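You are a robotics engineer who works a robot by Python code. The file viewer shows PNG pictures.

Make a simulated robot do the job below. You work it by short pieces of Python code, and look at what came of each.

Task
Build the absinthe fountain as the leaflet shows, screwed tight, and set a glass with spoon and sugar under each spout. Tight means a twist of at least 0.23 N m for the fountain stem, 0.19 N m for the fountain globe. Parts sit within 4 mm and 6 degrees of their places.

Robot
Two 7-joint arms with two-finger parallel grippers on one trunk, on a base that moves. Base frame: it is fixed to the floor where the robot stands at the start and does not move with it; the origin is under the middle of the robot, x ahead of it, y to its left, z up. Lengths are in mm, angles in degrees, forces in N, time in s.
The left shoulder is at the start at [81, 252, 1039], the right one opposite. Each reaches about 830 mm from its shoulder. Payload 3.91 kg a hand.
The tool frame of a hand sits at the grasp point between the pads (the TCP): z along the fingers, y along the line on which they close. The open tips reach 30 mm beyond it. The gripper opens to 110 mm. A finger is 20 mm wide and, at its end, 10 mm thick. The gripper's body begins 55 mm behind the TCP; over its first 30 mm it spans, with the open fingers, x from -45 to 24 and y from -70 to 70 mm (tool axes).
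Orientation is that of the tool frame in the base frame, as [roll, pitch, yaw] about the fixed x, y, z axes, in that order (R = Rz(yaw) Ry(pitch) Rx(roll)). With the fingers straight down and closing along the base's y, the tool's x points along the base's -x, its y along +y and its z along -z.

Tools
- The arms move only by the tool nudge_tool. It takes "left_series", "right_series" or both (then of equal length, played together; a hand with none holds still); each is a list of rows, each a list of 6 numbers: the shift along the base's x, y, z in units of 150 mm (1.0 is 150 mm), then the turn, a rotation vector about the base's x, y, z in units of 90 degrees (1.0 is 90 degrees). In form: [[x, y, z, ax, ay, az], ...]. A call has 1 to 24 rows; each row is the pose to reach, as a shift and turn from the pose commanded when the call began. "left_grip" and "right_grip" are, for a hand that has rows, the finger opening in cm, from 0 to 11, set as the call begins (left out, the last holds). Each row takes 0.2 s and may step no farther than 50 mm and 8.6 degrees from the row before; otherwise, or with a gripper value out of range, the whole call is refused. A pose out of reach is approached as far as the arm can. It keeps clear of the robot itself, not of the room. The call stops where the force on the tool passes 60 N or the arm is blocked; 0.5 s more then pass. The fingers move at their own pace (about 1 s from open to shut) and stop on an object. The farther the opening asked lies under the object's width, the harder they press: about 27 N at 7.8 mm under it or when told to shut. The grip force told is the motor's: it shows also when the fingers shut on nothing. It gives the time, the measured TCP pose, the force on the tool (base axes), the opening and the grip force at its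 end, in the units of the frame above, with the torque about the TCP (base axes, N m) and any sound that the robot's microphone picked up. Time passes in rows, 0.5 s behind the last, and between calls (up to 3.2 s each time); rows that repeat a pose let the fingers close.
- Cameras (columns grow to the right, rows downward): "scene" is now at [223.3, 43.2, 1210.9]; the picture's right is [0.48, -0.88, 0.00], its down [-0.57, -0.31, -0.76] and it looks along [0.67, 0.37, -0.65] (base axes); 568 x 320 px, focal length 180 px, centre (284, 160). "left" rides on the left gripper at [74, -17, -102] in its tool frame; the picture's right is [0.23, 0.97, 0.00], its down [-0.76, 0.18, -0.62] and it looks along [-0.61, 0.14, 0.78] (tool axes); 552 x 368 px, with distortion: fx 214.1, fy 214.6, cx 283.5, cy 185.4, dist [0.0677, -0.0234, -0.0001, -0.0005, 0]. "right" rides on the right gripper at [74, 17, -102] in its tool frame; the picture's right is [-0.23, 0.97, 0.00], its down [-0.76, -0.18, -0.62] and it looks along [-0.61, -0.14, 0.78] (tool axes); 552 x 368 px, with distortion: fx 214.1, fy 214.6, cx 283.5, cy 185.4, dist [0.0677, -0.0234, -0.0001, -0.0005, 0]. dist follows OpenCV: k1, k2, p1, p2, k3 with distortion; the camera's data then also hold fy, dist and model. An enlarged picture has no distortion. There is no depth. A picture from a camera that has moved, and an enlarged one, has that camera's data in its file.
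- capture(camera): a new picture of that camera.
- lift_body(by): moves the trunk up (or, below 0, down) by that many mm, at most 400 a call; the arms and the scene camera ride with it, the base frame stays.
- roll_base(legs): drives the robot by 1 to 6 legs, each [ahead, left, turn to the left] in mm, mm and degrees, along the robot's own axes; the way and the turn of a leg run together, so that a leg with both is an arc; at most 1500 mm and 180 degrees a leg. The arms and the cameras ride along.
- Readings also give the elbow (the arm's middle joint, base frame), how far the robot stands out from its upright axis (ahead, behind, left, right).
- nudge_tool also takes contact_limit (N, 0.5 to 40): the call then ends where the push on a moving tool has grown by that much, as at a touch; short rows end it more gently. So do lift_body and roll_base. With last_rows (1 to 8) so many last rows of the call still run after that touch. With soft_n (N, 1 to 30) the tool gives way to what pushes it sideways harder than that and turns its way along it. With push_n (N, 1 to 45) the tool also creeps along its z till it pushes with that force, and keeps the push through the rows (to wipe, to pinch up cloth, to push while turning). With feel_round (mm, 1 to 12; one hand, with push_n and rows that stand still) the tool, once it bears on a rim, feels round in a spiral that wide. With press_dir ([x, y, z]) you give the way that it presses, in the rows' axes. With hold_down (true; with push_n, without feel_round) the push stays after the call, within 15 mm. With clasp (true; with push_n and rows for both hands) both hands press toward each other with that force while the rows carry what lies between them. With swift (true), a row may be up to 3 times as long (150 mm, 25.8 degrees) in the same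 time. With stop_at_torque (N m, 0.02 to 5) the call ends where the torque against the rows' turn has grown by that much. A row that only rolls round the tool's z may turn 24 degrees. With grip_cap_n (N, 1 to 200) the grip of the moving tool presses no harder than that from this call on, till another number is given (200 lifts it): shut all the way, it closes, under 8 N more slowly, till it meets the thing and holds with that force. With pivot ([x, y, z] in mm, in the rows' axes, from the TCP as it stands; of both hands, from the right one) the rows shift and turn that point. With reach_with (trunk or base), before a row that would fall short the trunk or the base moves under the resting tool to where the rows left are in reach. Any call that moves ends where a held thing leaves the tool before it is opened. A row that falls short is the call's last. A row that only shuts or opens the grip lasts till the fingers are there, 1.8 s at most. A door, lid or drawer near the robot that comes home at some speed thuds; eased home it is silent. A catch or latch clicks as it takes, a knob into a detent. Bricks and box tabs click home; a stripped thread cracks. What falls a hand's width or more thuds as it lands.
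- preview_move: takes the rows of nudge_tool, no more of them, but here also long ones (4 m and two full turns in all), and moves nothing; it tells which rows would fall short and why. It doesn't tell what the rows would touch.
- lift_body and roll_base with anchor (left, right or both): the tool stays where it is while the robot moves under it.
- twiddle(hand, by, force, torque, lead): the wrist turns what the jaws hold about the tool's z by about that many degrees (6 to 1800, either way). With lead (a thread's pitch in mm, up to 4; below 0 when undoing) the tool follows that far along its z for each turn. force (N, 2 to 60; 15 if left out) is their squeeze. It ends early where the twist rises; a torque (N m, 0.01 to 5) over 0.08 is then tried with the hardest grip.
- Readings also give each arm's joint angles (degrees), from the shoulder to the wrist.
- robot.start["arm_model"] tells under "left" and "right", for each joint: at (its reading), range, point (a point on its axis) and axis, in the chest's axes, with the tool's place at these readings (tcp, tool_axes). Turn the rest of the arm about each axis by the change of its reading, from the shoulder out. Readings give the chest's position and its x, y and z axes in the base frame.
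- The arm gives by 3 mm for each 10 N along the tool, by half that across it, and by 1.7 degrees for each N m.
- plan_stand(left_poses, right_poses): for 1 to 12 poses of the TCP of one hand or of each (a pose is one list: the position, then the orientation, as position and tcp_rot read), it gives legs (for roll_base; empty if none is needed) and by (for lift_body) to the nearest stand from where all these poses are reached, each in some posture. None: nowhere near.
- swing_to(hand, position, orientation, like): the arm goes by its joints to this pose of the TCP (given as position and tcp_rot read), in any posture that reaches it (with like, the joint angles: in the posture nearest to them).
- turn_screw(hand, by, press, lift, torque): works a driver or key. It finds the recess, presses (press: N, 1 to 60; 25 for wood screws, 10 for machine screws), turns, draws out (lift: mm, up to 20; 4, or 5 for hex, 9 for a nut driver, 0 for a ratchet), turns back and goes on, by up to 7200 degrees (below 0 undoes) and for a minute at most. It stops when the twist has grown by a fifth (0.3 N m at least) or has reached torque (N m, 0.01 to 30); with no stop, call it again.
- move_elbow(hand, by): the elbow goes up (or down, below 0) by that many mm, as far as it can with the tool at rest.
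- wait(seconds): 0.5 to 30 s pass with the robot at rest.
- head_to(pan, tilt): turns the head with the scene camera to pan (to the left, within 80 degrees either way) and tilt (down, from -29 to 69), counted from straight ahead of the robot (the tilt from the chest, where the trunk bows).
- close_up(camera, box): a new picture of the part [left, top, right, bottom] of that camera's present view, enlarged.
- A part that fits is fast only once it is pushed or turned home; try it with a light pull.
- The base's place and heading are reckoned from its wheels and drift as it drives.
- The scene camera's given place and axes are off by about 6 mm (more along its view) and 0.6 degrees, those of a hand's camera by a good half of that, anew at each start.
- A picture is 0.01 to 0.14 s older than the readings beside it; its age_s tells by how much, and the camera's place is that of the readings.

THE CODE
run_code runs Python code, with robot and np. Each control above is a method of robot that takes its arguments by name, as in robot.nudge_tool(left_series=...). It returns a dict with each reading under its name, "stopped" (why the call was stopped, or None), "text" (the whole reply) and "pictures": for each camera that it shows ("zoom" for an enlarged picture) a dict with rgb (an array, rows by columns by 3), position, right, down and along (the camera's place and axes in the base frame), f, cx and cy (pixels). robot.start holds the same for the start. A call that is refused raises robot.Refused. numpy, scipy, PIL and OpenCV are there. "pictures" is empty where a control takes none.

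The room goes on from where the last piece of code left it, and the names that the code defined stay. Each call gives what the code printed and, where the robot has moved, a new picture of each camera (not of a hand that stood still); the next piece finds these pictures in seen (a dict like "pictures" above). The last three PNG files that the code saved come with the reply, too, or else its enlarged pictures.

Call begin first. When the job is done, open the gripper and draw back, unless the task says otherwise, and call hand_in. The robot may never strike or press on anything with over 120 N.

Request:
begin()

```text
The code runs in /workdir/runs/start0.
t: 0.0
left_position: [411.2, 365.2, 1093.3]
left_tcp_rot: [-179.9, 0.0, -179.9]
left_wrist_force: [-0.1, 0.2, 0.7]
left_ft_torque: [0.02, 0.01, 0.01]
left_grip_width: 110.0
left_finger_force: 0.1
left_joint angles: [20.6, 123.7, 36.5, 107.8, 127.6, -96.9, 34.9]
left_elbow: [148.1, 516.4, 1224.6]
right_position: [430.5, -34.3, 1027.1]
right_tcp_rot: [180.0, 0.0, 179.9]
right_wrist_force: [-0.4, 0.4, -0.6]
right_ft_torque: [0.01, -0.03, 0.03]
right_grip_width: 110.1
right_finger_force: 0.0
right_joint angles: [128.8, 14.6, -64.2, 102.1, -78.5, 115.2, -88.8]
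right_elbow: [406.4, -311.9, 1081.7]
trunk travel left (down, up): [-300.0, 214.0]
robot x, y, heading: [1.8, 1.1, -0.0]
stands out: [491.0, 316.0, 599.0, 375.0]
chest position: [63.3, 0.8, 1049.5]
chest axes: [[0.8328, 0.0, -0.5536], [0.0, 1.0, 0.0], [0.5536, 0.0, 0.8328]]
head pan, tilt: [28.9, 40.3]
at 0 s; pictures: scene, right, left
```

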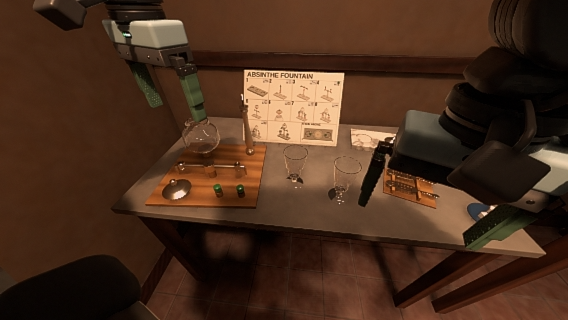

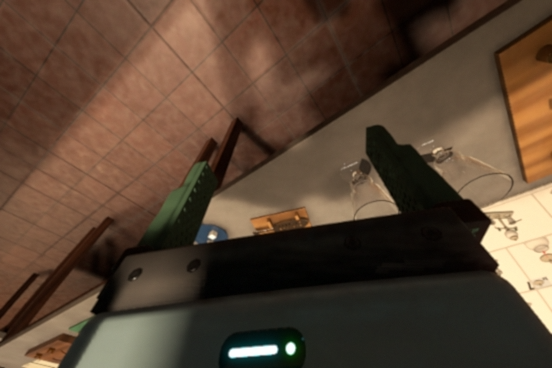

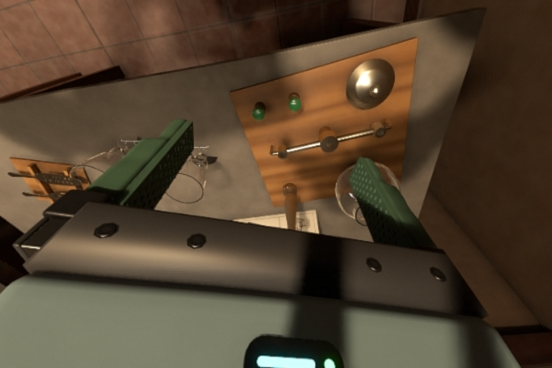

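```python
import numpy as np, time
from PIL import Image
print({k:(v if k not in('pictures','text') else '...') for k,v in robot.start.items()})
def save(p,name): Image.fromarray(p['rgb']).save(name)
r=robot.close_up(camera='scene',box=[235,62,355,152])
print(r.keys(), r['pictures'].keys()); 
z=r['pictures']['zoom']; print({k:v for k,v in z.items() if k!='rgb'}, z['rgb'].shape)
save(z,'leaf.png')
r=robot.close_up(camera='scene',box=[140,90,280,215]);save(r['pictures']['zoom'],'parts.png')
r=robot.close_up(camera='scene',box=[270,110,450,215]);save(r['pictures']['zoom'],'parts2.png')
```

```text
{'stopped': None, 'text': '...', 't': 0.0, 'left_position': [411.2, 365.2, 1093.3], 'left_tcp_rot': [-179.9, 0.0, -179.9], 'left_wrist_force': [-0.1, 0.2, 0.7], 'left_ft_torque': [0.02, 0.01, 0.01], 'left_grip_width': 110.0, 'left_finger_force': 0.1, 'left_joint angles': [20.6, 123.7, 36.5, 107.8, 127.6, -96.9, 34.9], 'left_elbow': [148.1, 516.4, 1224.6], 'right_position': [430.5, -34.3, 1027.1], 'right_tcp_rot': [180.0, 0.0, 179.9], 'right_wrist_force': [-0.4, 0.4, -0.6], 'right_ft_torque': [0.01, -0.03, 0.03], 'right_grip_width': 110.1, 'right_finger_force': 0.0, 'right_joint angles': [128.8, 14.6, -64.2, 102.1, -78.5, 115.2, -88.8], 'right_elbow': [406.4, -311.9, 1081.7], 'trunk travel left (down, up)': [-300.0, 214.0], 'robot x, y, heading': [1.8, 1.1, -0.0], 'stands out': [491.0, 316.0, 599.0, 375.0], 'chest position': [63.3, 0.8, 1049.5], 'chest axes': [[0.8328, 0.0, -0.5536], [0.0, 1.0, 0.0], [0.5536, 0.0, 0.8328]], 'head pan, tilt': [28.9, 40.3], 'pictures': '...', 'arm_model': {'left': {'at': [20.57, 123.71, 36.47, 107.75, 127.63, -96.94, 34.95], 'range': [[-66.0, 170.0], [-23.0, 147.0], [-147.0, 147.0], [2.0, 144.0], [-164.0, 164.0], [-115.0, 115.0], [-172.0, 172.0]], 'point':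 [[20.0, 182.0, 0.0], [20.0, 252.0, 0.0], [0.5, 335.1, 51.9], [-27.5, 519.0, 195.3], [32.3, 483.9, 271.2], [160.0, 365.3, 386.4], [190.4, 365.3, 340.6]], 'axis': [[0.0, -1.0, 0.0], [0.9363, 0.0, 0.3513], [0.1949, -0.8319, -0.5196], [0.7915, 0.4463, -0.4175], [-0.6111, 0.5678, -0.5515], [-0.4761, -0.8203, -0.317], [-0.5539, -0.0003, 0.8326]], 'slides': [False, False, False, False, False, False, False], 'tcp': [265.2, 365.3, 228.2], 'tool_axes': [[-0.8326, -0.0011, -0.5539], [-0.001, 1.0, -0.0004], [0.5539, 0.0003, -0.8326]]}, 'right': {'at': [128.82, 14.64, -64.24, 102.12, -78.52, 115.16, -88.81], 'range': [[-66.0, 170.0], [-23.0, 147.0], [-147.0, 147.0], [2.0, 144.0], [-164.0, 164.0], [-115.0, 115.0], [-172.0, 172.0]], 'point': [[20.0, -182.0, 0.0], [20.0, -252.0, 0.0], [95.3, -277.2, 60.6], [268.0, -309.9, 216.3], [264.9, -222.9, 270.8], [212.4, -33.8, 342.5], [242.9, -33.9, 296.7]], 'axis': [[0.0, -1.0, 0.0], [0.6268, 0.0, -0.7792], [0.7539, -0.2527, 0.6065], [-0.6501, -0.4205, 0.6329], [-0.2513, 0.905, 0.3432], [-0.8322, -0.0209, -0.5542], [0.5543, -0.0003, -0.8323]], 'slides': [False, False, False, False, False, False, False], 'tcp': [317.7, -33.9, 184.4], 'tool_axes': [[-0.8323, -0.0002, -0.5543], [0.0, 1.0, -0.0004], [0.5543, -0.0003, -0.8323]]}}}
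dict_keys(['stopped', 'text', '3.56 times; it has an f, cx and cy of its own', 'pictures']) dict_keys(['zoom'])
{'position': array([ 223.3,   43.2, 1210.9]), 'right': array([ 0.4838, -0.8752,  0.    ]), 'down': array([-0.5663, -0.313 , -0.7625]), 'along': array([ 0.6673,  0.3689, -0.647 ]), 'f': 641.2, 'cx': 244.9, 'cy': 348.4, 'age_s': 0.042} (320, 568, 3)
at 0 s; pictures: leaf.png, parts.png, parts2.png
```

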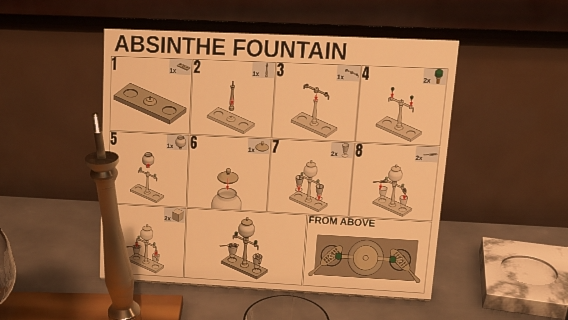

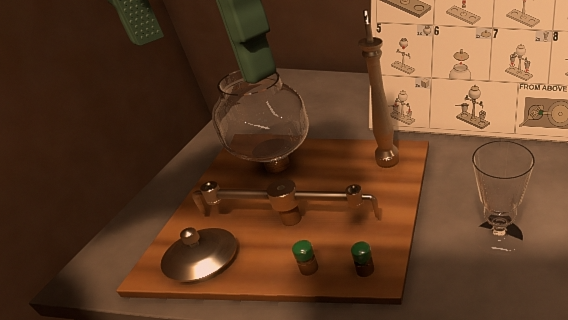

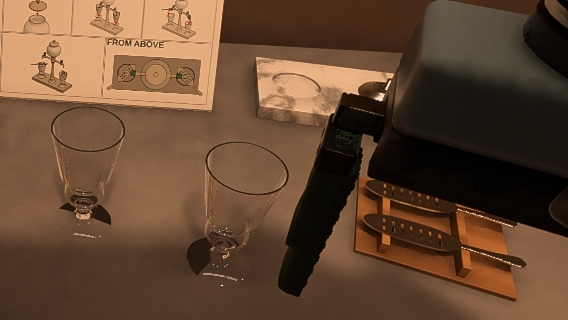

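```python
def zoom(cam,box,name=None,scale=2):
    r=robot.close_up(camera=cam,box=box)
    z=r['pictures']['zoom']
    if name:
        im=Image.fromarray(z['rgb']); im=im.resize((int(im.width*scale),int(im.height*scale)),Image.LANCZOS); im.save(name)
    return z
zoom('scene',[240,74,300,108],'a.png')
zoom('scene',[290,74,350,108],'b.png')
zoom('scene',[240,98,300,132],'c.png')
```

```text
at 0 s; pictures: a.png, b.png, c.png
```

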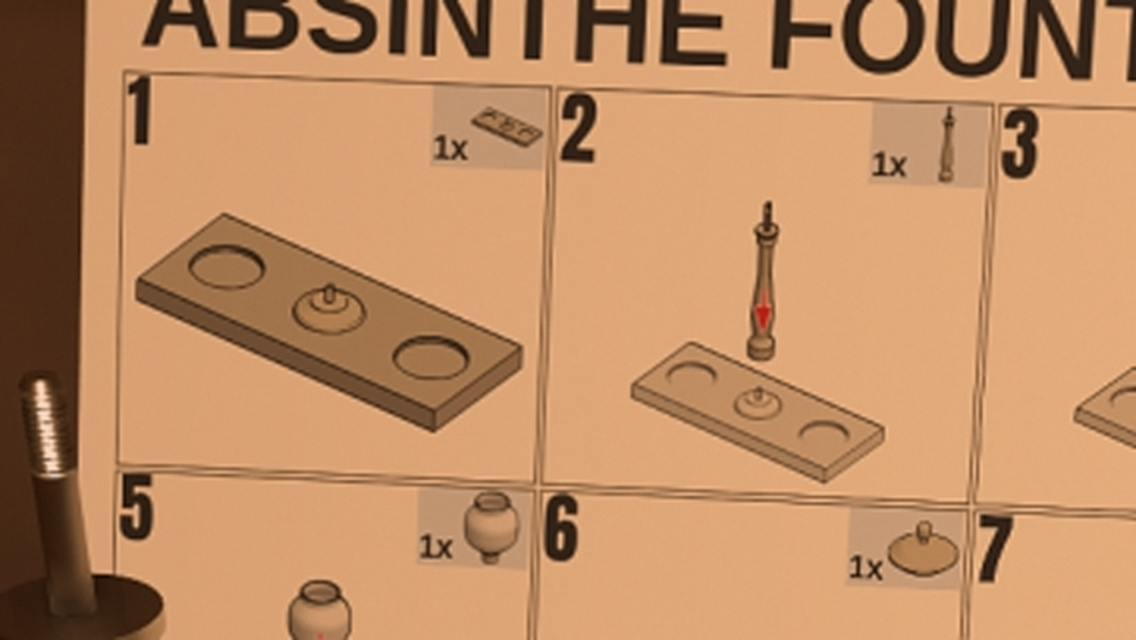

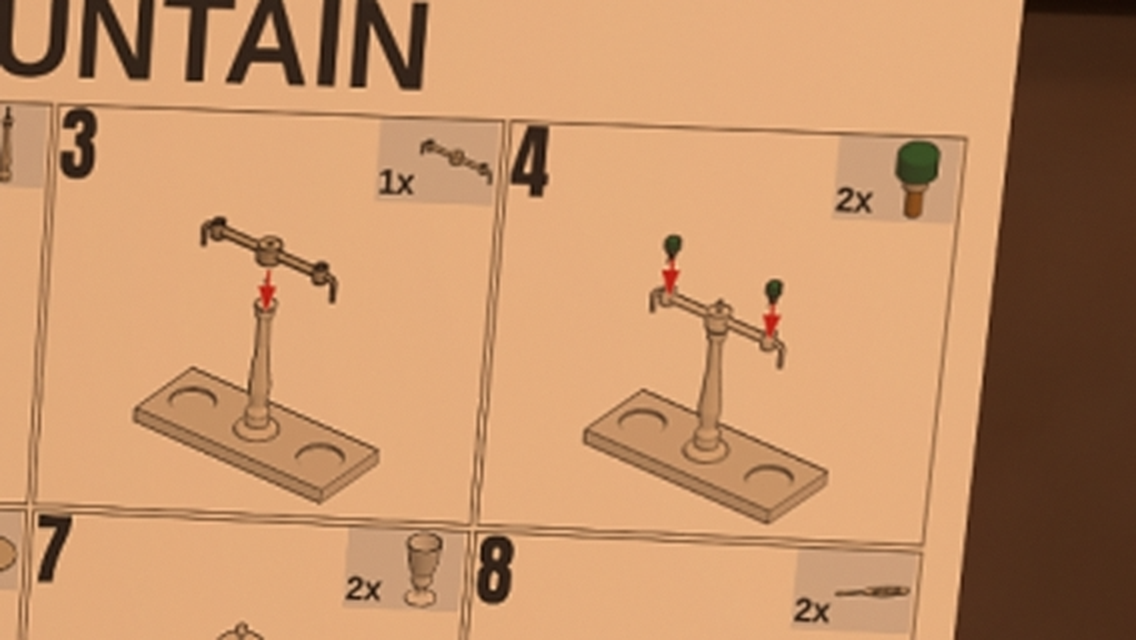

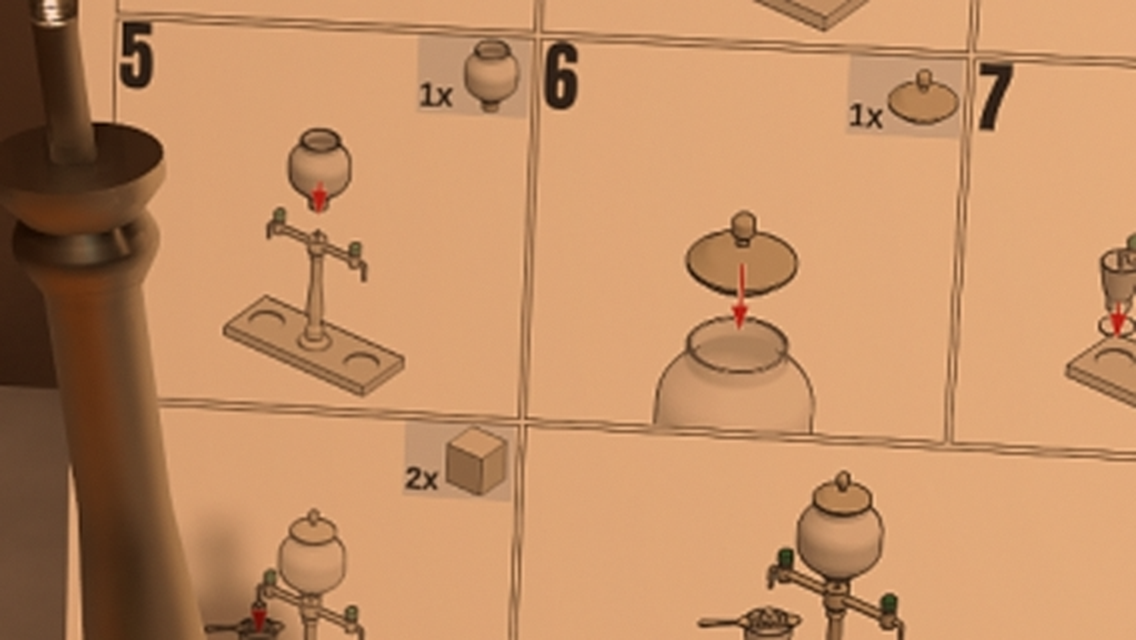

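```python
zoom('scene',[290,98,350,132],'a.png')
zoom('scene',[240,116,300,150],'b.png')
zoom('scene',[290,116,350,150],'c.png')
```

```text
at 0 s; pictures: a.png, b.png, c.png
```

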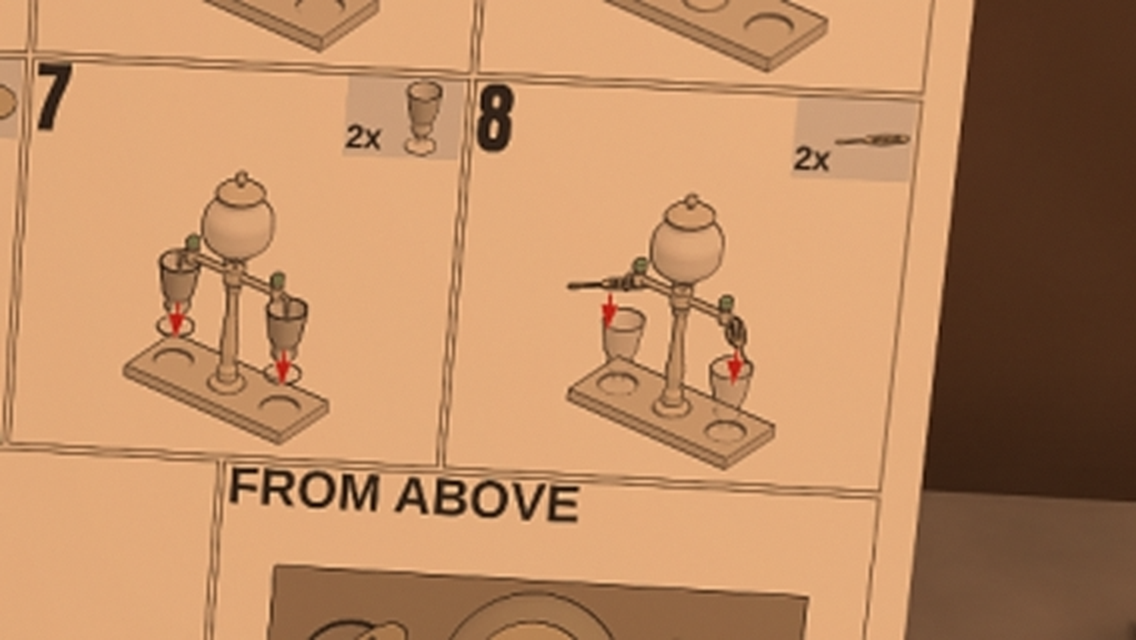

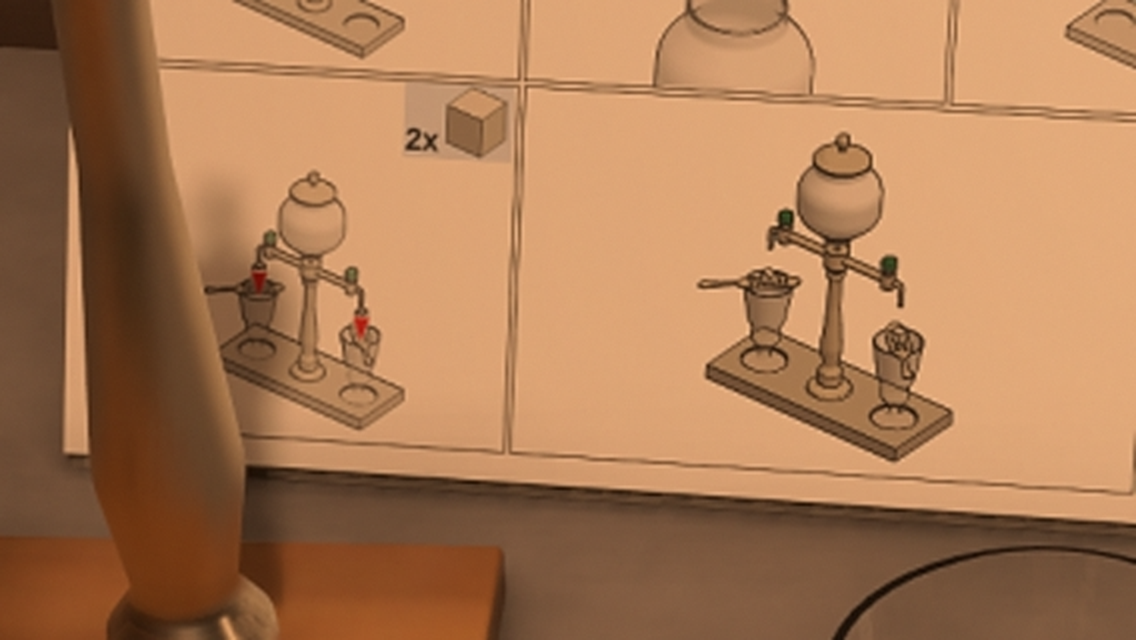

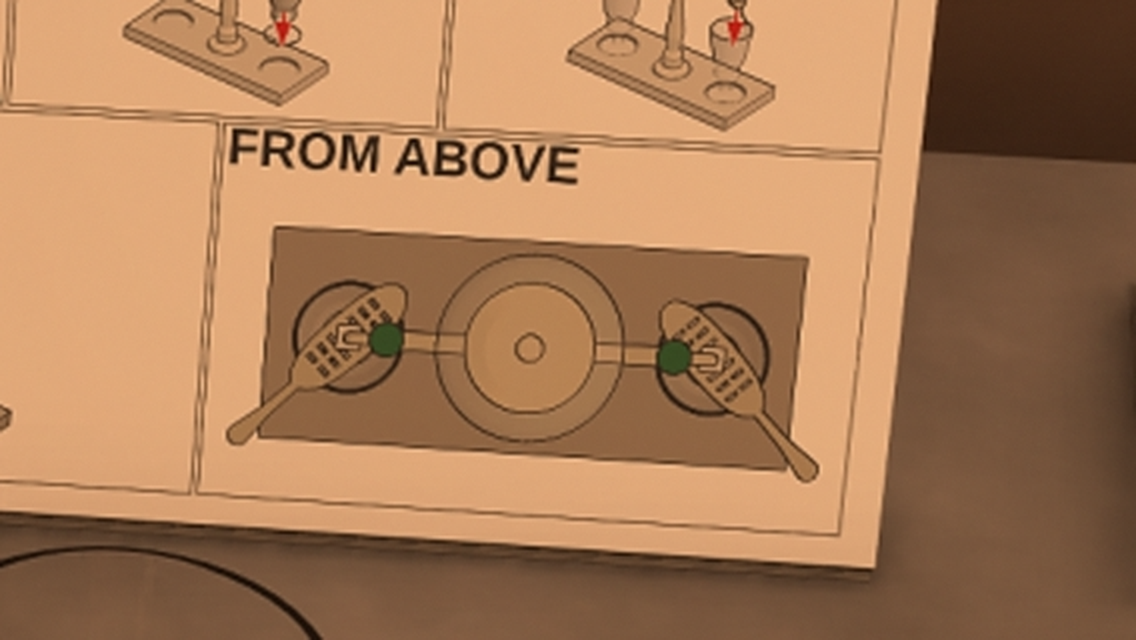

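```python
import cv2
from scipy.spatial.transform import Rotation as Rot
np.set_printoptions(precision=2,suppress=True,linewidth=160)
def ray(p,u,v):
    if 'dist' in p and p.get('dist') is not None:
        K=np.array([[p['f'],0,p['cx']],[0,p.get('fy',p['f']),p['cy']],[0,0,1]])
        x,y=cv2.undistortPoints(np.array([[[u,v]]],float),K,np.array(p['dist'],float))[0,0]
    else:
        x=(u-p['cx'])/p['f']; y=(v-p['cy'])/p['f']
    d=np.array(p['along'])+x*np.array(p['right'])+y*np.array(p['down'])
    return np.array(p['position'],float), d/np.linalg.norm(d)
def onz(p,u,v,z):
    o,d=ray(p,u,v); return o+d*(z-o[2])/d[2]
def tri(*obs):
    A=np.zeros((3,3));b=np.zeros(3);R=[]
    for p,u,v in obs:
        o,d=ray(p,u,v);M=np.eye(3)-np.outer(d,d);A+=M;b+=M@o;R.append((o,M))
    x=np.linalg.solve(A,b)
    return x,[round(float(np.linalg.norm(M@(x-o))),2) for o,M in R]
def proj(p,X):
    X=np.atleast_2d(X)-np.array(p['position'])
    x=X@np.array(p['right']);y=X@np.array(p['down']);z=X@np.array(p['along'])
    x=x/z;y=y/z
    if 'dist' in p and p.get('dist') is not None:
        k1,k2,p1,p2,k3=p['dist'];r2=x*x+y*y;s=1+k1*r2+k2*r2*r2+k3*r2**3
        x,y=x*s+2*p1*x*y+p2*(r2+2*x*x), y*s+p1*(r2+2*y*y)+2*p2*x*y
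    return np.stack([p['cx']+p['f']*x,p['cy']+p.get('fy',p['f'])*y],1)
S0=robot.start['pictures']
print({k:v for k,v in S0['left'].items() if k!='rgb'})
print(tri((S0['scene'],111,209),(S0['left'],486,8)))
print(tri((S0['scene'],145,204),(S0['left'],417,38)))
print(tri((S0['scene'],256,207),(S0['left'],230,91)))
r=robot.head_to(pan=-10,tilt=40)
print(r['text'])
```

```text
{'position': array([ 337.7,  348.9, 1194.2]), 'right': array([-0.23,  0.97,  0.  ]), 'down': array([0.76, 0.18, 0.62]), 'along': array([ 0.61,  0.14, -0.78]), 'f': 214.1, 'cx': 283.5, 'cy': 185.4, 'fy': 214.6, 'dist': array([ 0.07, -0.02, -0.  , -0.  ,  0.  ]), 'model': 'radial', 'age_s': 0.041}
(array([257.52, 679.07, 723.35]), [7.09, 7.09])
(array([318.  , 582.93, 742.56]), [7.72, 7.72])
(array([475.03, 276.44, 743.49]), [5.64, 5.64])
t: 1.4
left_position: [411.2, 365.2, 1093.3]
left_tcp_rot: [-179.9, 0.0, -179.9]
left_wrist_force: [-0.7, -0.2, 0.4]
left_ft_torque: [-0.01, 0.0, 0.01]
left_grip_width: 110.0
left_finger_force: 0.0
left_joint angles: [20.6, 123.7, 36.5, 107.8, 127.6, -96.9, 34.9]
left_elbow: [148.1, 516.4, 1224.6]
right_position: [430.5, -34.3, 1027.1]
right_tcp_rot: [180.0, 0.0, 179.9]
right_wrist_force: [0.7, 0.7, 0.0]
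right_ft_torque: [-0.04, 0.04, -0.01]
right_grip_width: 110.1
right_finger_force: 0.0
right_joint angles: [128.8, 14.6, -64.2, 102.1, -78.5, 115.2, -88.8]
right_elbow: [406.4, -311.9, 1081.7]
trunk travel left (down, up): [-300.0, 214.0]
robot x, y, heading: [1.8, 1.1, -0.0]
stands out: [491.0, 316.0, 599.0, 375.0]
chest position: [63.3, 0.8, 1049.5]
chest axes: [[0.8328, 0.0, -0.5536], [0.0, 1.0, 0.0], [0.5536, 0.0, 0.8328]]
head pan, tilt: [-9.9, 40.1]
at 1 s; pictures: scene
```

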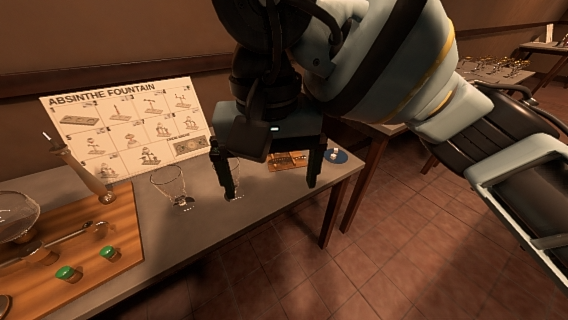

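```python
S1=seen['scene']
np.set_printoptions(precision=3,suppress=True,linewidth=160)
print({k:v for k,v in S0['left'].items() if k!='rgb'})
np.set_printoptions(precision=1,suppress=True,linewidth=160)
for z in (730,):
    for n,(u,v) in dict(fl=(111,209),fr=(545,255),bl=(211,117),b=(380,126),g1=(295,185),g2=(340,199),base_fl=(352,148),spoon=(410,190),dish=(480,212),leafl=(245,143),leafr=(337,147)).items():
        print(n,onz(S0['scene'],u,v,z))
    print(onz(S1,364,167,z))
```

```text
{'position': array([ 337.7,  348.9, 1194.2]), 'right': array([-0.228,  0.974,  0.001]), 'down': array([0.761, 0.178, 0.624]), 'along': array([ 0.607,  0.143, -0.782]), 'f': 214.1, 'cx': 283.5, 'cy': 185.4, 'fy': 214.6, 'dist': array([ 0.068, -0.023, -0.   , -0.001,  0.   ]), 'model': 'radial', 'age_s': 0.041}
fl [251.  675.8 730. ]
fr [ 713.6 -444.2  730. ]
bl [850.3 868.1 730. ]
b [1209.2    6.8  730. ]
g1 [618.3 217.  730. ]
g2 [635.   60.6 730. ]
base_fl [939.1  91.3 730. ]
spoon [ 789.5 -140.   730. ]
dish [ 794.6 -330.   730. ]
leafl [738.4 534.7 730. ]
leafr [914.  152.2 730. ]
[ 699.6 -418.7  730. ]
at 1 s; pictures: none, as the robot has not moved
```

```python
ST={'r':r}
def upd(r):
    if 'left_position' in r: ST['r']=r
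    return r
def P(h): return np.array(ST['r'][h+'_position'],float)
def RM(h): return Rot.from_euler('xyz',ST['r'][h+'_tcp_rot'],degrees=True)
def eul(R): return R.as_euler('xyz',degrees=True)
def show(r,h=None):
    hs=[h] if h else ['left','right']
    for h in hs:
        print(h,'t',r.get('t'),'pos',r.get(h+'_position'),'rot',r.get(h+'_tcp_rot'),'F',r.get(h+'_wrist_force'),'T',r.get(h+'_ft_torque'),'w',r.get(h+'_grip_width'),'ff',r.get(h+'_finger_force'))
    known=('stopped','text','t','pictures','trunk travel left (down, up)','robot x, y, heading','stands out','chest position','chest axes','head pan, tilt')
    std=('position','tcp_rot','wrist_force','ft_torque','grip_width','finger_force','joint angles','elbow')
    ex={k:v for k,v in r.items() if k not in known and not any(k==hh+'_'+s for hh in('left','right') for s in std)}
    if r.get('stopped') or ex: print('  STOP:',r.get('stopped'),ex)
def rows_to(h,pos=None,R=None,step=30,astep=6,ease=True,hold=0,p0=None,R0=None):
    p0=P(h) if p0 is None else p0; R0=RM(h) if R0 is None else R0
    d=np.zeros(3) if pos is None else np.array(pos,float)-p0
    w=np.zeros(3) if R is None else np.degrees((R*R0.inv()).as_rotvec())
    k=1.5 if ease else 1.0
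    n=int(max(1,np.ceil(k*np.linalg.norm(d)/step),np.ceil(k*np.linalg.norm(w)/astep)))
    s=np.arange(1,n+1)/n
    if ease: s=s*s*(3-2*s)
    s=list(s)+[1.0]*hold
    return [np.r_[d*x/150,w*x/90] for x in s]
def play(h,rows,grip=None,**kw):
    # rows relative to the start; split into calls of 24
    r=None;base=np.zeros(6)
    for i in range(0,len(rows),24):
        ch=[]
        for row in rows[i:i+24]:
            row=np.array(row,float)
            w=(Rot.from_rotvec(row[3:]*np.pi/2)*Rot.from_rotvec(base[3:]*np.pi/2).inv()).as_rotvec()/(np.pi/2)
            ch.append([float(x) for x in np.r_[row[:3]-base[:3],w]])
        a={h+'_series':ch}
        if grip is not None and i==0: a[h+'_grip']=float(grip)/10
        r=upd(robot.nudge_tool(**a,**kw))
        if r['stopped']: break
        base=np.array(rows[min(i+23,len(rows)-1)],float)
    return r
def move(h,pos=None,R=None,grip=None,step=40,astep=8,ease=True,hold=0,quiet=False,**kw):
    r=play(h,rows_to(h,pos,R,step,astep,ease,hold),grip,**kw)
    if not quiet or r['stopped']: show(r,h)
    return r
def rel(h,d,**kw): return move(h,P(h)+np.array(d,float),**kw)
def grip(h,w,n=1,**kw):
    r=play(h,[np.zeros(6)]*n,w,**kw); show(r,h); return r
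def prev(h,pos,R=None):
    d=np.array(pos,float)-P(h); w=np.zeros(3) if R is None else np.degrees((R*RM(h).inv()).as_rotvec())
    rows=[[float(x) for x in np.r_[d*s/150,w*s/90]] for s in np.linspace(0,1,7)[1:]]
    return robot.preview_move(**{h+'_series':rows})['text']
print(prev('right',[400,-380,1120]))
move('right',[400,-380,1120])
r=upd(robot.head_to(pan=5,tilt=35))
```

```text
right hand would fall short: row 6 (row 6: joint 1, 6 at its end (1 is at the shoulder); short by 25.0 mm and 0.0 degrees; another posture of the arm reaches the last pose; with reach_with the robot looks for a place from which the rows are in reach)
right t 4.3 pos [403.6, -355.8, 1112.8] rot [179.9, 0.0, 179.9] F [-0.7, 0.1, 0.2] T [0.01, -0.02, -0.01] w 110.1 ff 0.0
  STOP: None {'right hand out of reach, approached as far as the arm can': 'row 12 (row 12: joint 1, 6 at its end (1 is at the shoulder); short by 5.0 mm and 0.0 degrees)', "right joints allow a turn about the tool's z of": [300.0, -40.0]}
at 5 s; pictures: scene, right
```

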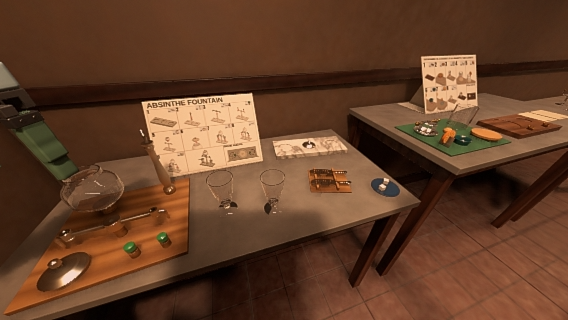

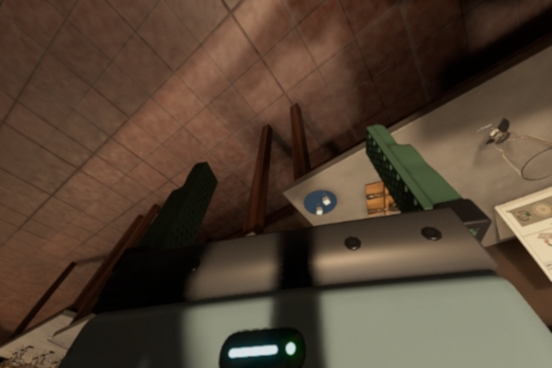

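```python
S2=seen['scene']
Z2a=zoom('scene',[265,122,360,172],'a.png')
Z2b=zoom('scene',[300,155,410,210],'b.png')
Z2c=zoom('scene',[190,155,305,220],'c.png')
print(ST['r']['text'])
```

```text
t: 5.4
left_position: [411.2, 365.2, 1093.3]
left_tcp_rot: [-179.9, 0.0, -179.9]
left_wrist_force: [0.0, 0.1, -0.2]
left_ft_torque: [-0.01, -0.03, 0.01]
left_grip_width: 110.0
left_finger_force: 0.1
left_joint angles: [20.6, 123.7, 36.5, 107.7, 127.7, -97.0, 34.9]
left_elbow: [147.1, 520.0, 1229.5]
right_position: [402.9, -352.8, 1112.5]
right_tcp_rot: [180.0, 0.0, 179.9]
right_wrist_force: [0.2, 0.2, 0.4]
right_ft_torque: [-0.02, 0.0, 0.0]
right_grip_width: 110.1
right_finger_force: 0.1
right_joint angles: [169.3, 64.2, -97.9, 106.8, -59.8, 115.4, -131.9]
right_elbow: [202.9, -539.1, 1158.6]
trunk travel left (down, up): [-300.0, 214.0]
robot x, y, heading: [1.8, 1.1, -0.0]
stands out: [463.0, 316.0, 599.0, 609.0]
chest position: [65.3, 0.4, 1048.5]
chest axes: [[0.8324, 0.0, -0.5541], [0.0, 1.0, 0.0], [0.5541, 0.0, 0.8324]]
head pan, tilt: [4.9, 35.1]
at 5 s; pictures: a.png, b.png, c.png
```

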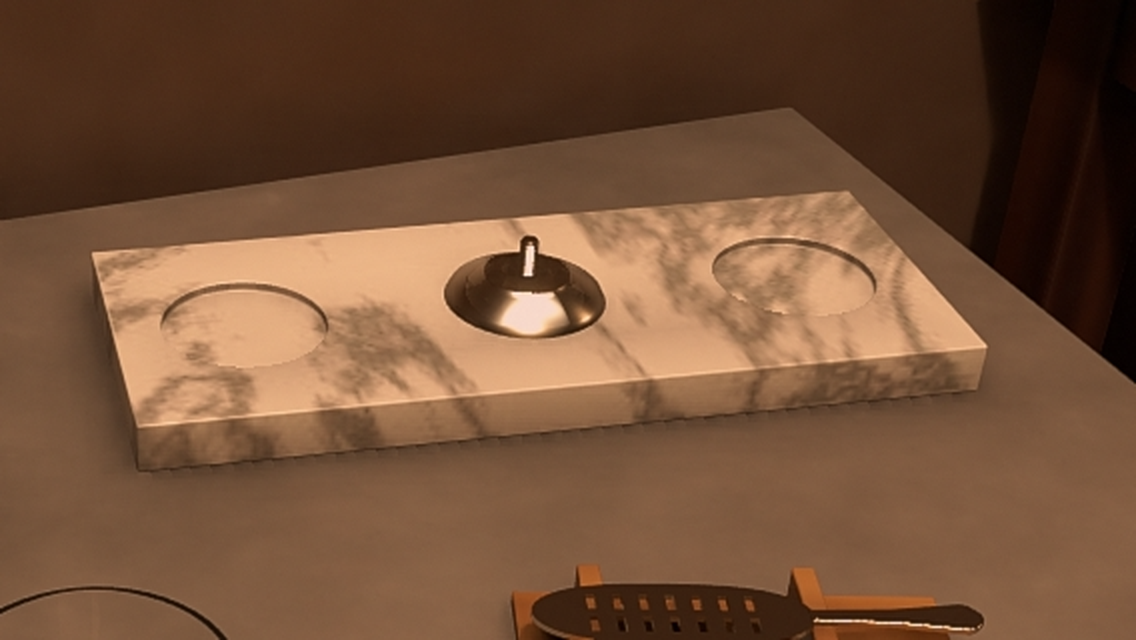

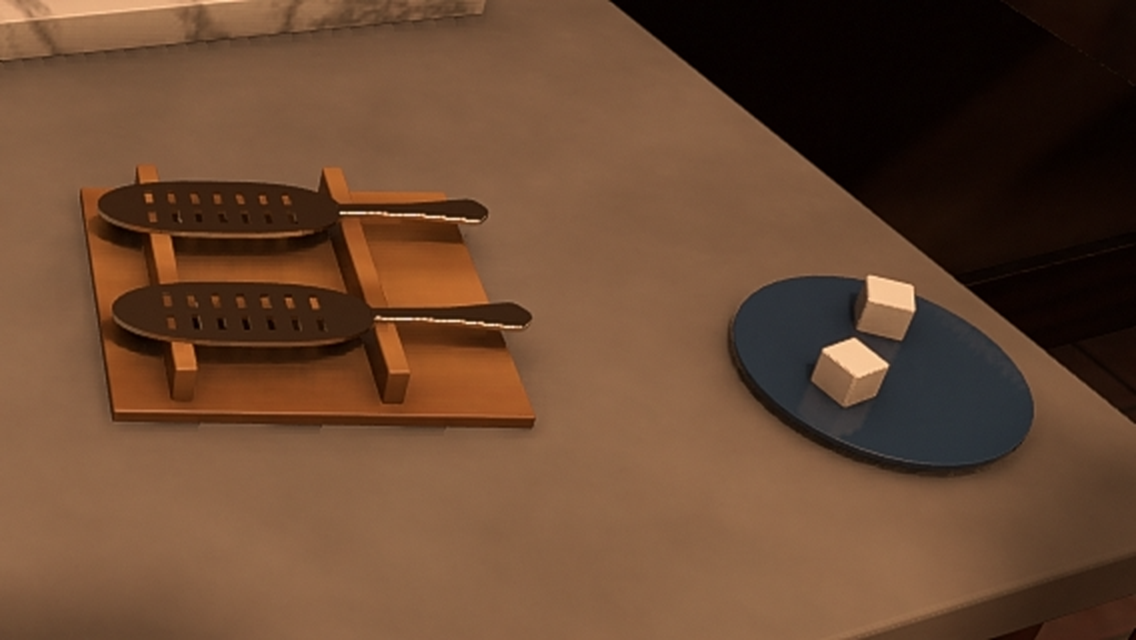

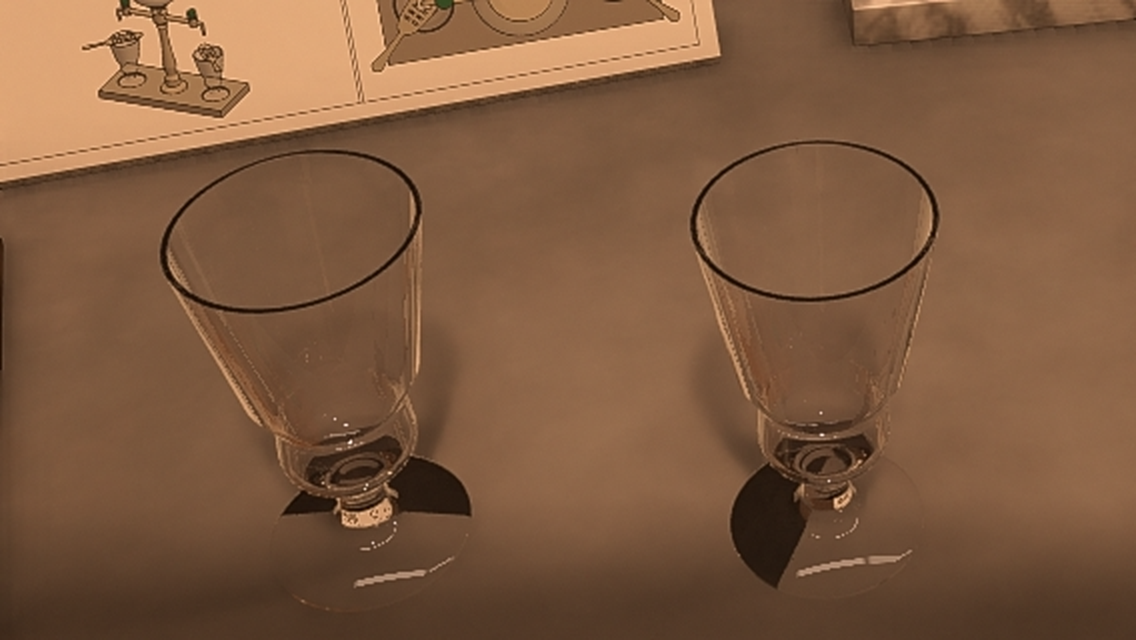

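```python
def sc(z,s=2):
    q=dict(z); q['f']=z['f']*s; q['cx']=(z['cx']+0.5)*s-0.5; q['cy']=(z['cy']+0.5)*s-0.5; return q
def zoom(cam,box,name=None,scale=2):
    z=robot.close_up(camera=cam,box=[int(b) for b in box])['pictures']['zoom']
    im=Image.fromarray(z['rgb']); im=im.resize((int(im.width*scale),int(im.height*scale)),Image.LANCZOS)
    if name: im.save(name)
    q=sc(z,scale); q['rgb']=np.array(im); return q
a=sc(Z2a)
for z in (750,760):
    c=[onz(a,u,v,z) for u,v in [(92,252),(849,191),(987,345),(138,427)]]
    print(c,[np.linalg.norm(c[i]-c[(i+1)%4]) for i in range(4)],np.mean(c,0),np.degrees(np.arctan2(*(c[3]-c[2])[1::-1])))
ZL=zoom('left',[220,25,430,245],'a.png')
ZS=zoom('scene',[20,120,200,300],'b.png')
```

```text
[array([1070. ,  139.8,  750. ]), array([1157.8, -203.6,  750. ]), array([1023.7, -240.1,  750. ]), array([933. , 102.8, 750. ])] [np.float64(354.4463873974117), np.float64(138.9474712027312), np.float64(354.6739172821234), np.float64(141.95747998116258)] [1046.1  -50.3  750. ] 104.82406682176587
[array([1052.3,  137. ,  760. ]), array([1138.2, -199.1,  760. ]), array([1006.9, -234.8,  760. ]), array([918.1, 100.7, 760. ])] [np.float64(346.88082950205614), np.float64(135.9816767266858), np.float64(347.10350282572807), np.float64(138.92743771902448)] [1028.9  -49.1  760. ] 104.82406682176588
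at 5 s; pictures: a.png, b.png
```

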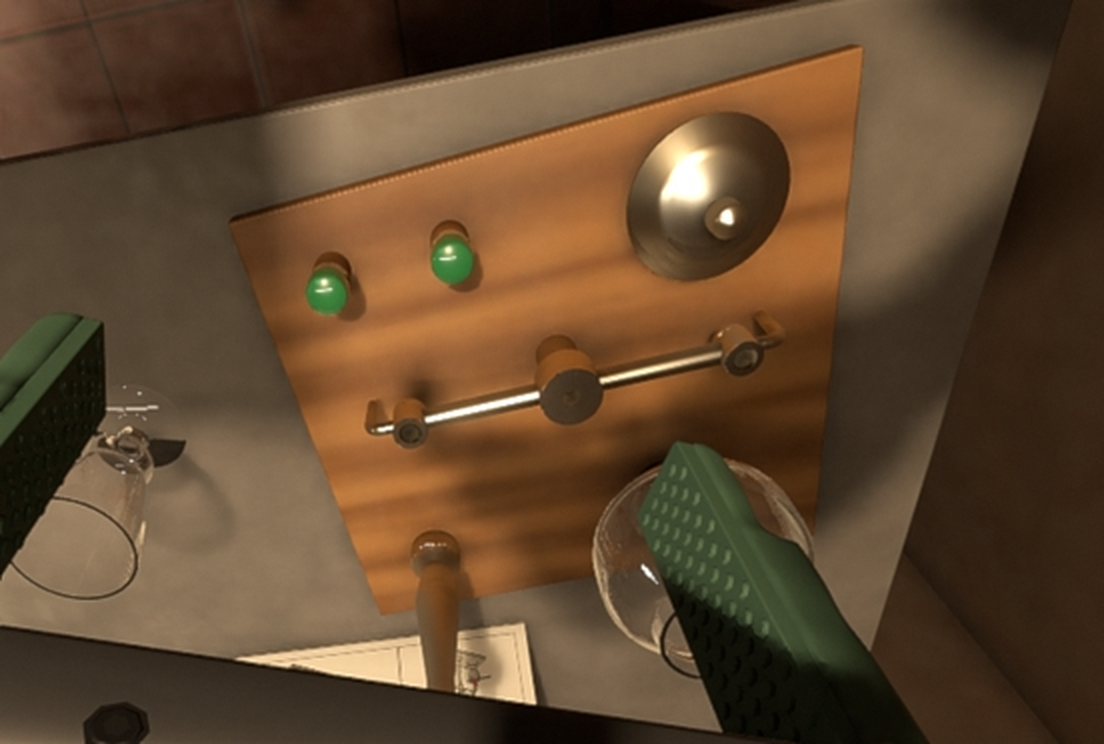

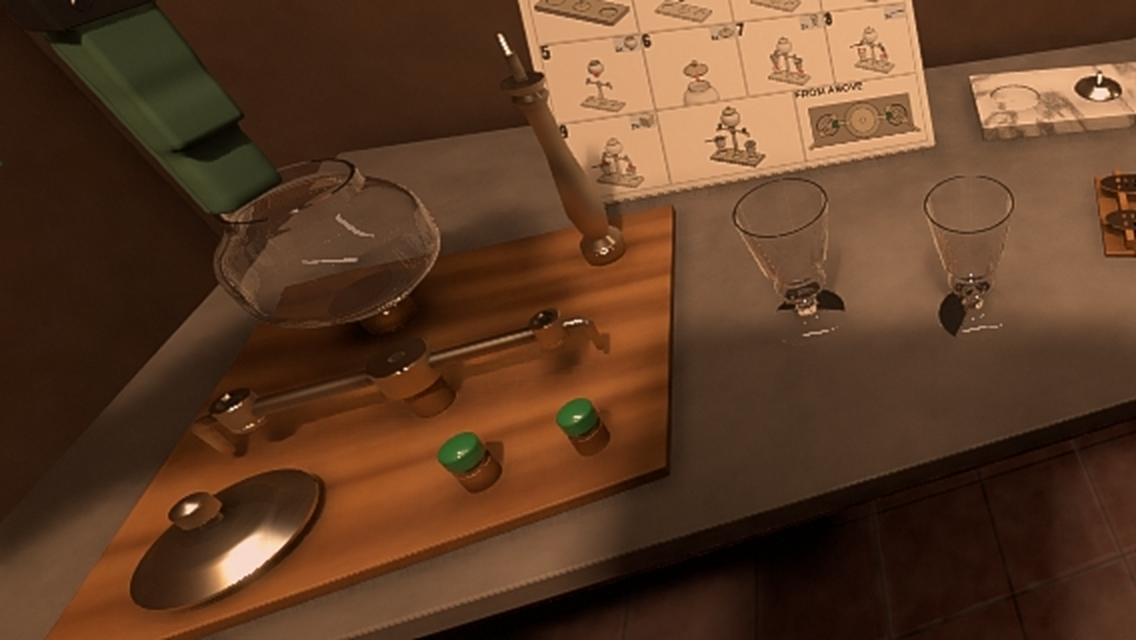

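```python
for n,a_,b_ in [('boardFR',(230,221),(668,468)),('boardBR',(381,614),(673,206)),('key1',(327,293),(576,412)),('key2',(452,261),(461,447)),('hub',(571,398),(397,357)),('tapR',(410,432),(544,319)),('tapL',(742,354),(231,402)),('knob',(724,220),(193,505)),('stemfoot',(435,553),(602,245))]:
    print(n,*tri((ZL,*a_),(ZS,*b_)))
sf=tri((ZL,435,553),(ZS,602,245))[0]
def onvert(p,u,v,xy):
    o,d=ray(p,u,v); t=((np.array(xy[:2])-o[:2])@d[:2])/(d[:2]@d[:2]); return o+t*d
print(onvert(ZS,501,35,sf),onvert(ZS,522,80,sf))
print(robot.plan_stand(left_poses=[[1030,-50,1000,180,0,195],[1030,-50,1180,180,0,195]])['text'])
print(robot.plan_stand(right_poses=[[1030,-50,1000,180,0,195],[1030,-50,1180,180,0,195]])['text'])
print(robot.plan_stand(left_poses=[[1030,-50,1000,180,0,195],[1030,-50,1180,180,0,195],[660,400,1000,180,0,195],[450,400,790,180,0,195]])['text'])
```

```text
boardFR [470.9 278.  754.9] [7.92, 7.92]
boardBR [742.1 419.1 764.9] [6.9, 6.9]
key1 [481.9 338.6 800. ] [7.56, 7.56]
key2 [450.4 399.2 800.1] [7.64, 7.64]
hub [500.  479.3 822.8] [8.0, 8.0]
tapR [542.4 397.6 821.7] [7.27, 7.27]
tapL [455.4 558.8 823.2] [7.58, 7.58]
knob [397.1 523.6 810. ] [8.5, 8.5]
stemfoot [660.2 442.1 781.4] [5.36, 5.36]
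[ 659.6  442.7 1000. ] [659.  443.3 960.2]
legs: [[450.0, -225.0, 0.0], [0.0, 0.0, -15.0]]
by: 100.0
legs: [[450.0, 150.0, 0.0], [0.0, 0.0, 15.0]]
by: 100.0
legs: [[450.0, -225.0, 0.0], [0.0, 0.0, -15.0]]
by: 100.0
at 5 s; pictures: scene
```

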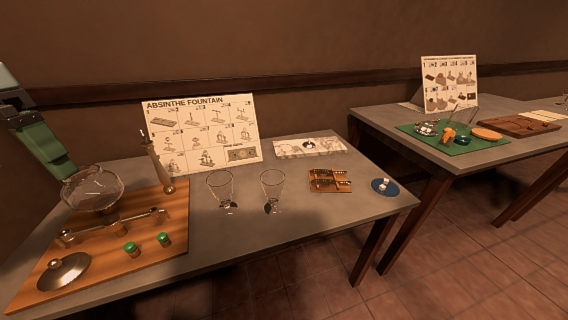

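```python
def big(p,name,s=2):
    im=Image.fromarray(p['rgb']); im=im.resize((im.width*s,im.height*s),Image.LANCZOS); im.save(name); return sc(p,s) if 'fy' not in p else {**sc(p,s),'fy':p['fy']*s}
def head(pan,tilt):
    r=upd(robot.head_to(pan=pan,tilt=tilt)); return r['pictures']['scene'] if r['pictures'] else robot.capture(camera='scene')['pictures']['scene']
H1=big(head(0,69),'a.png')
H2=big(head(-60,55),'b.png')
H3=big(head(70,55),'c.png')
print(H1['position'],H2['position'],H3['position'])
```

```text
[ 203.5   -0.1 1172.9] [ 183.2  -65.3 1188.9] [ 171.2   70.9 1188.9]
at 11 s; pictures: scene, a.png, b.png, c.png
```

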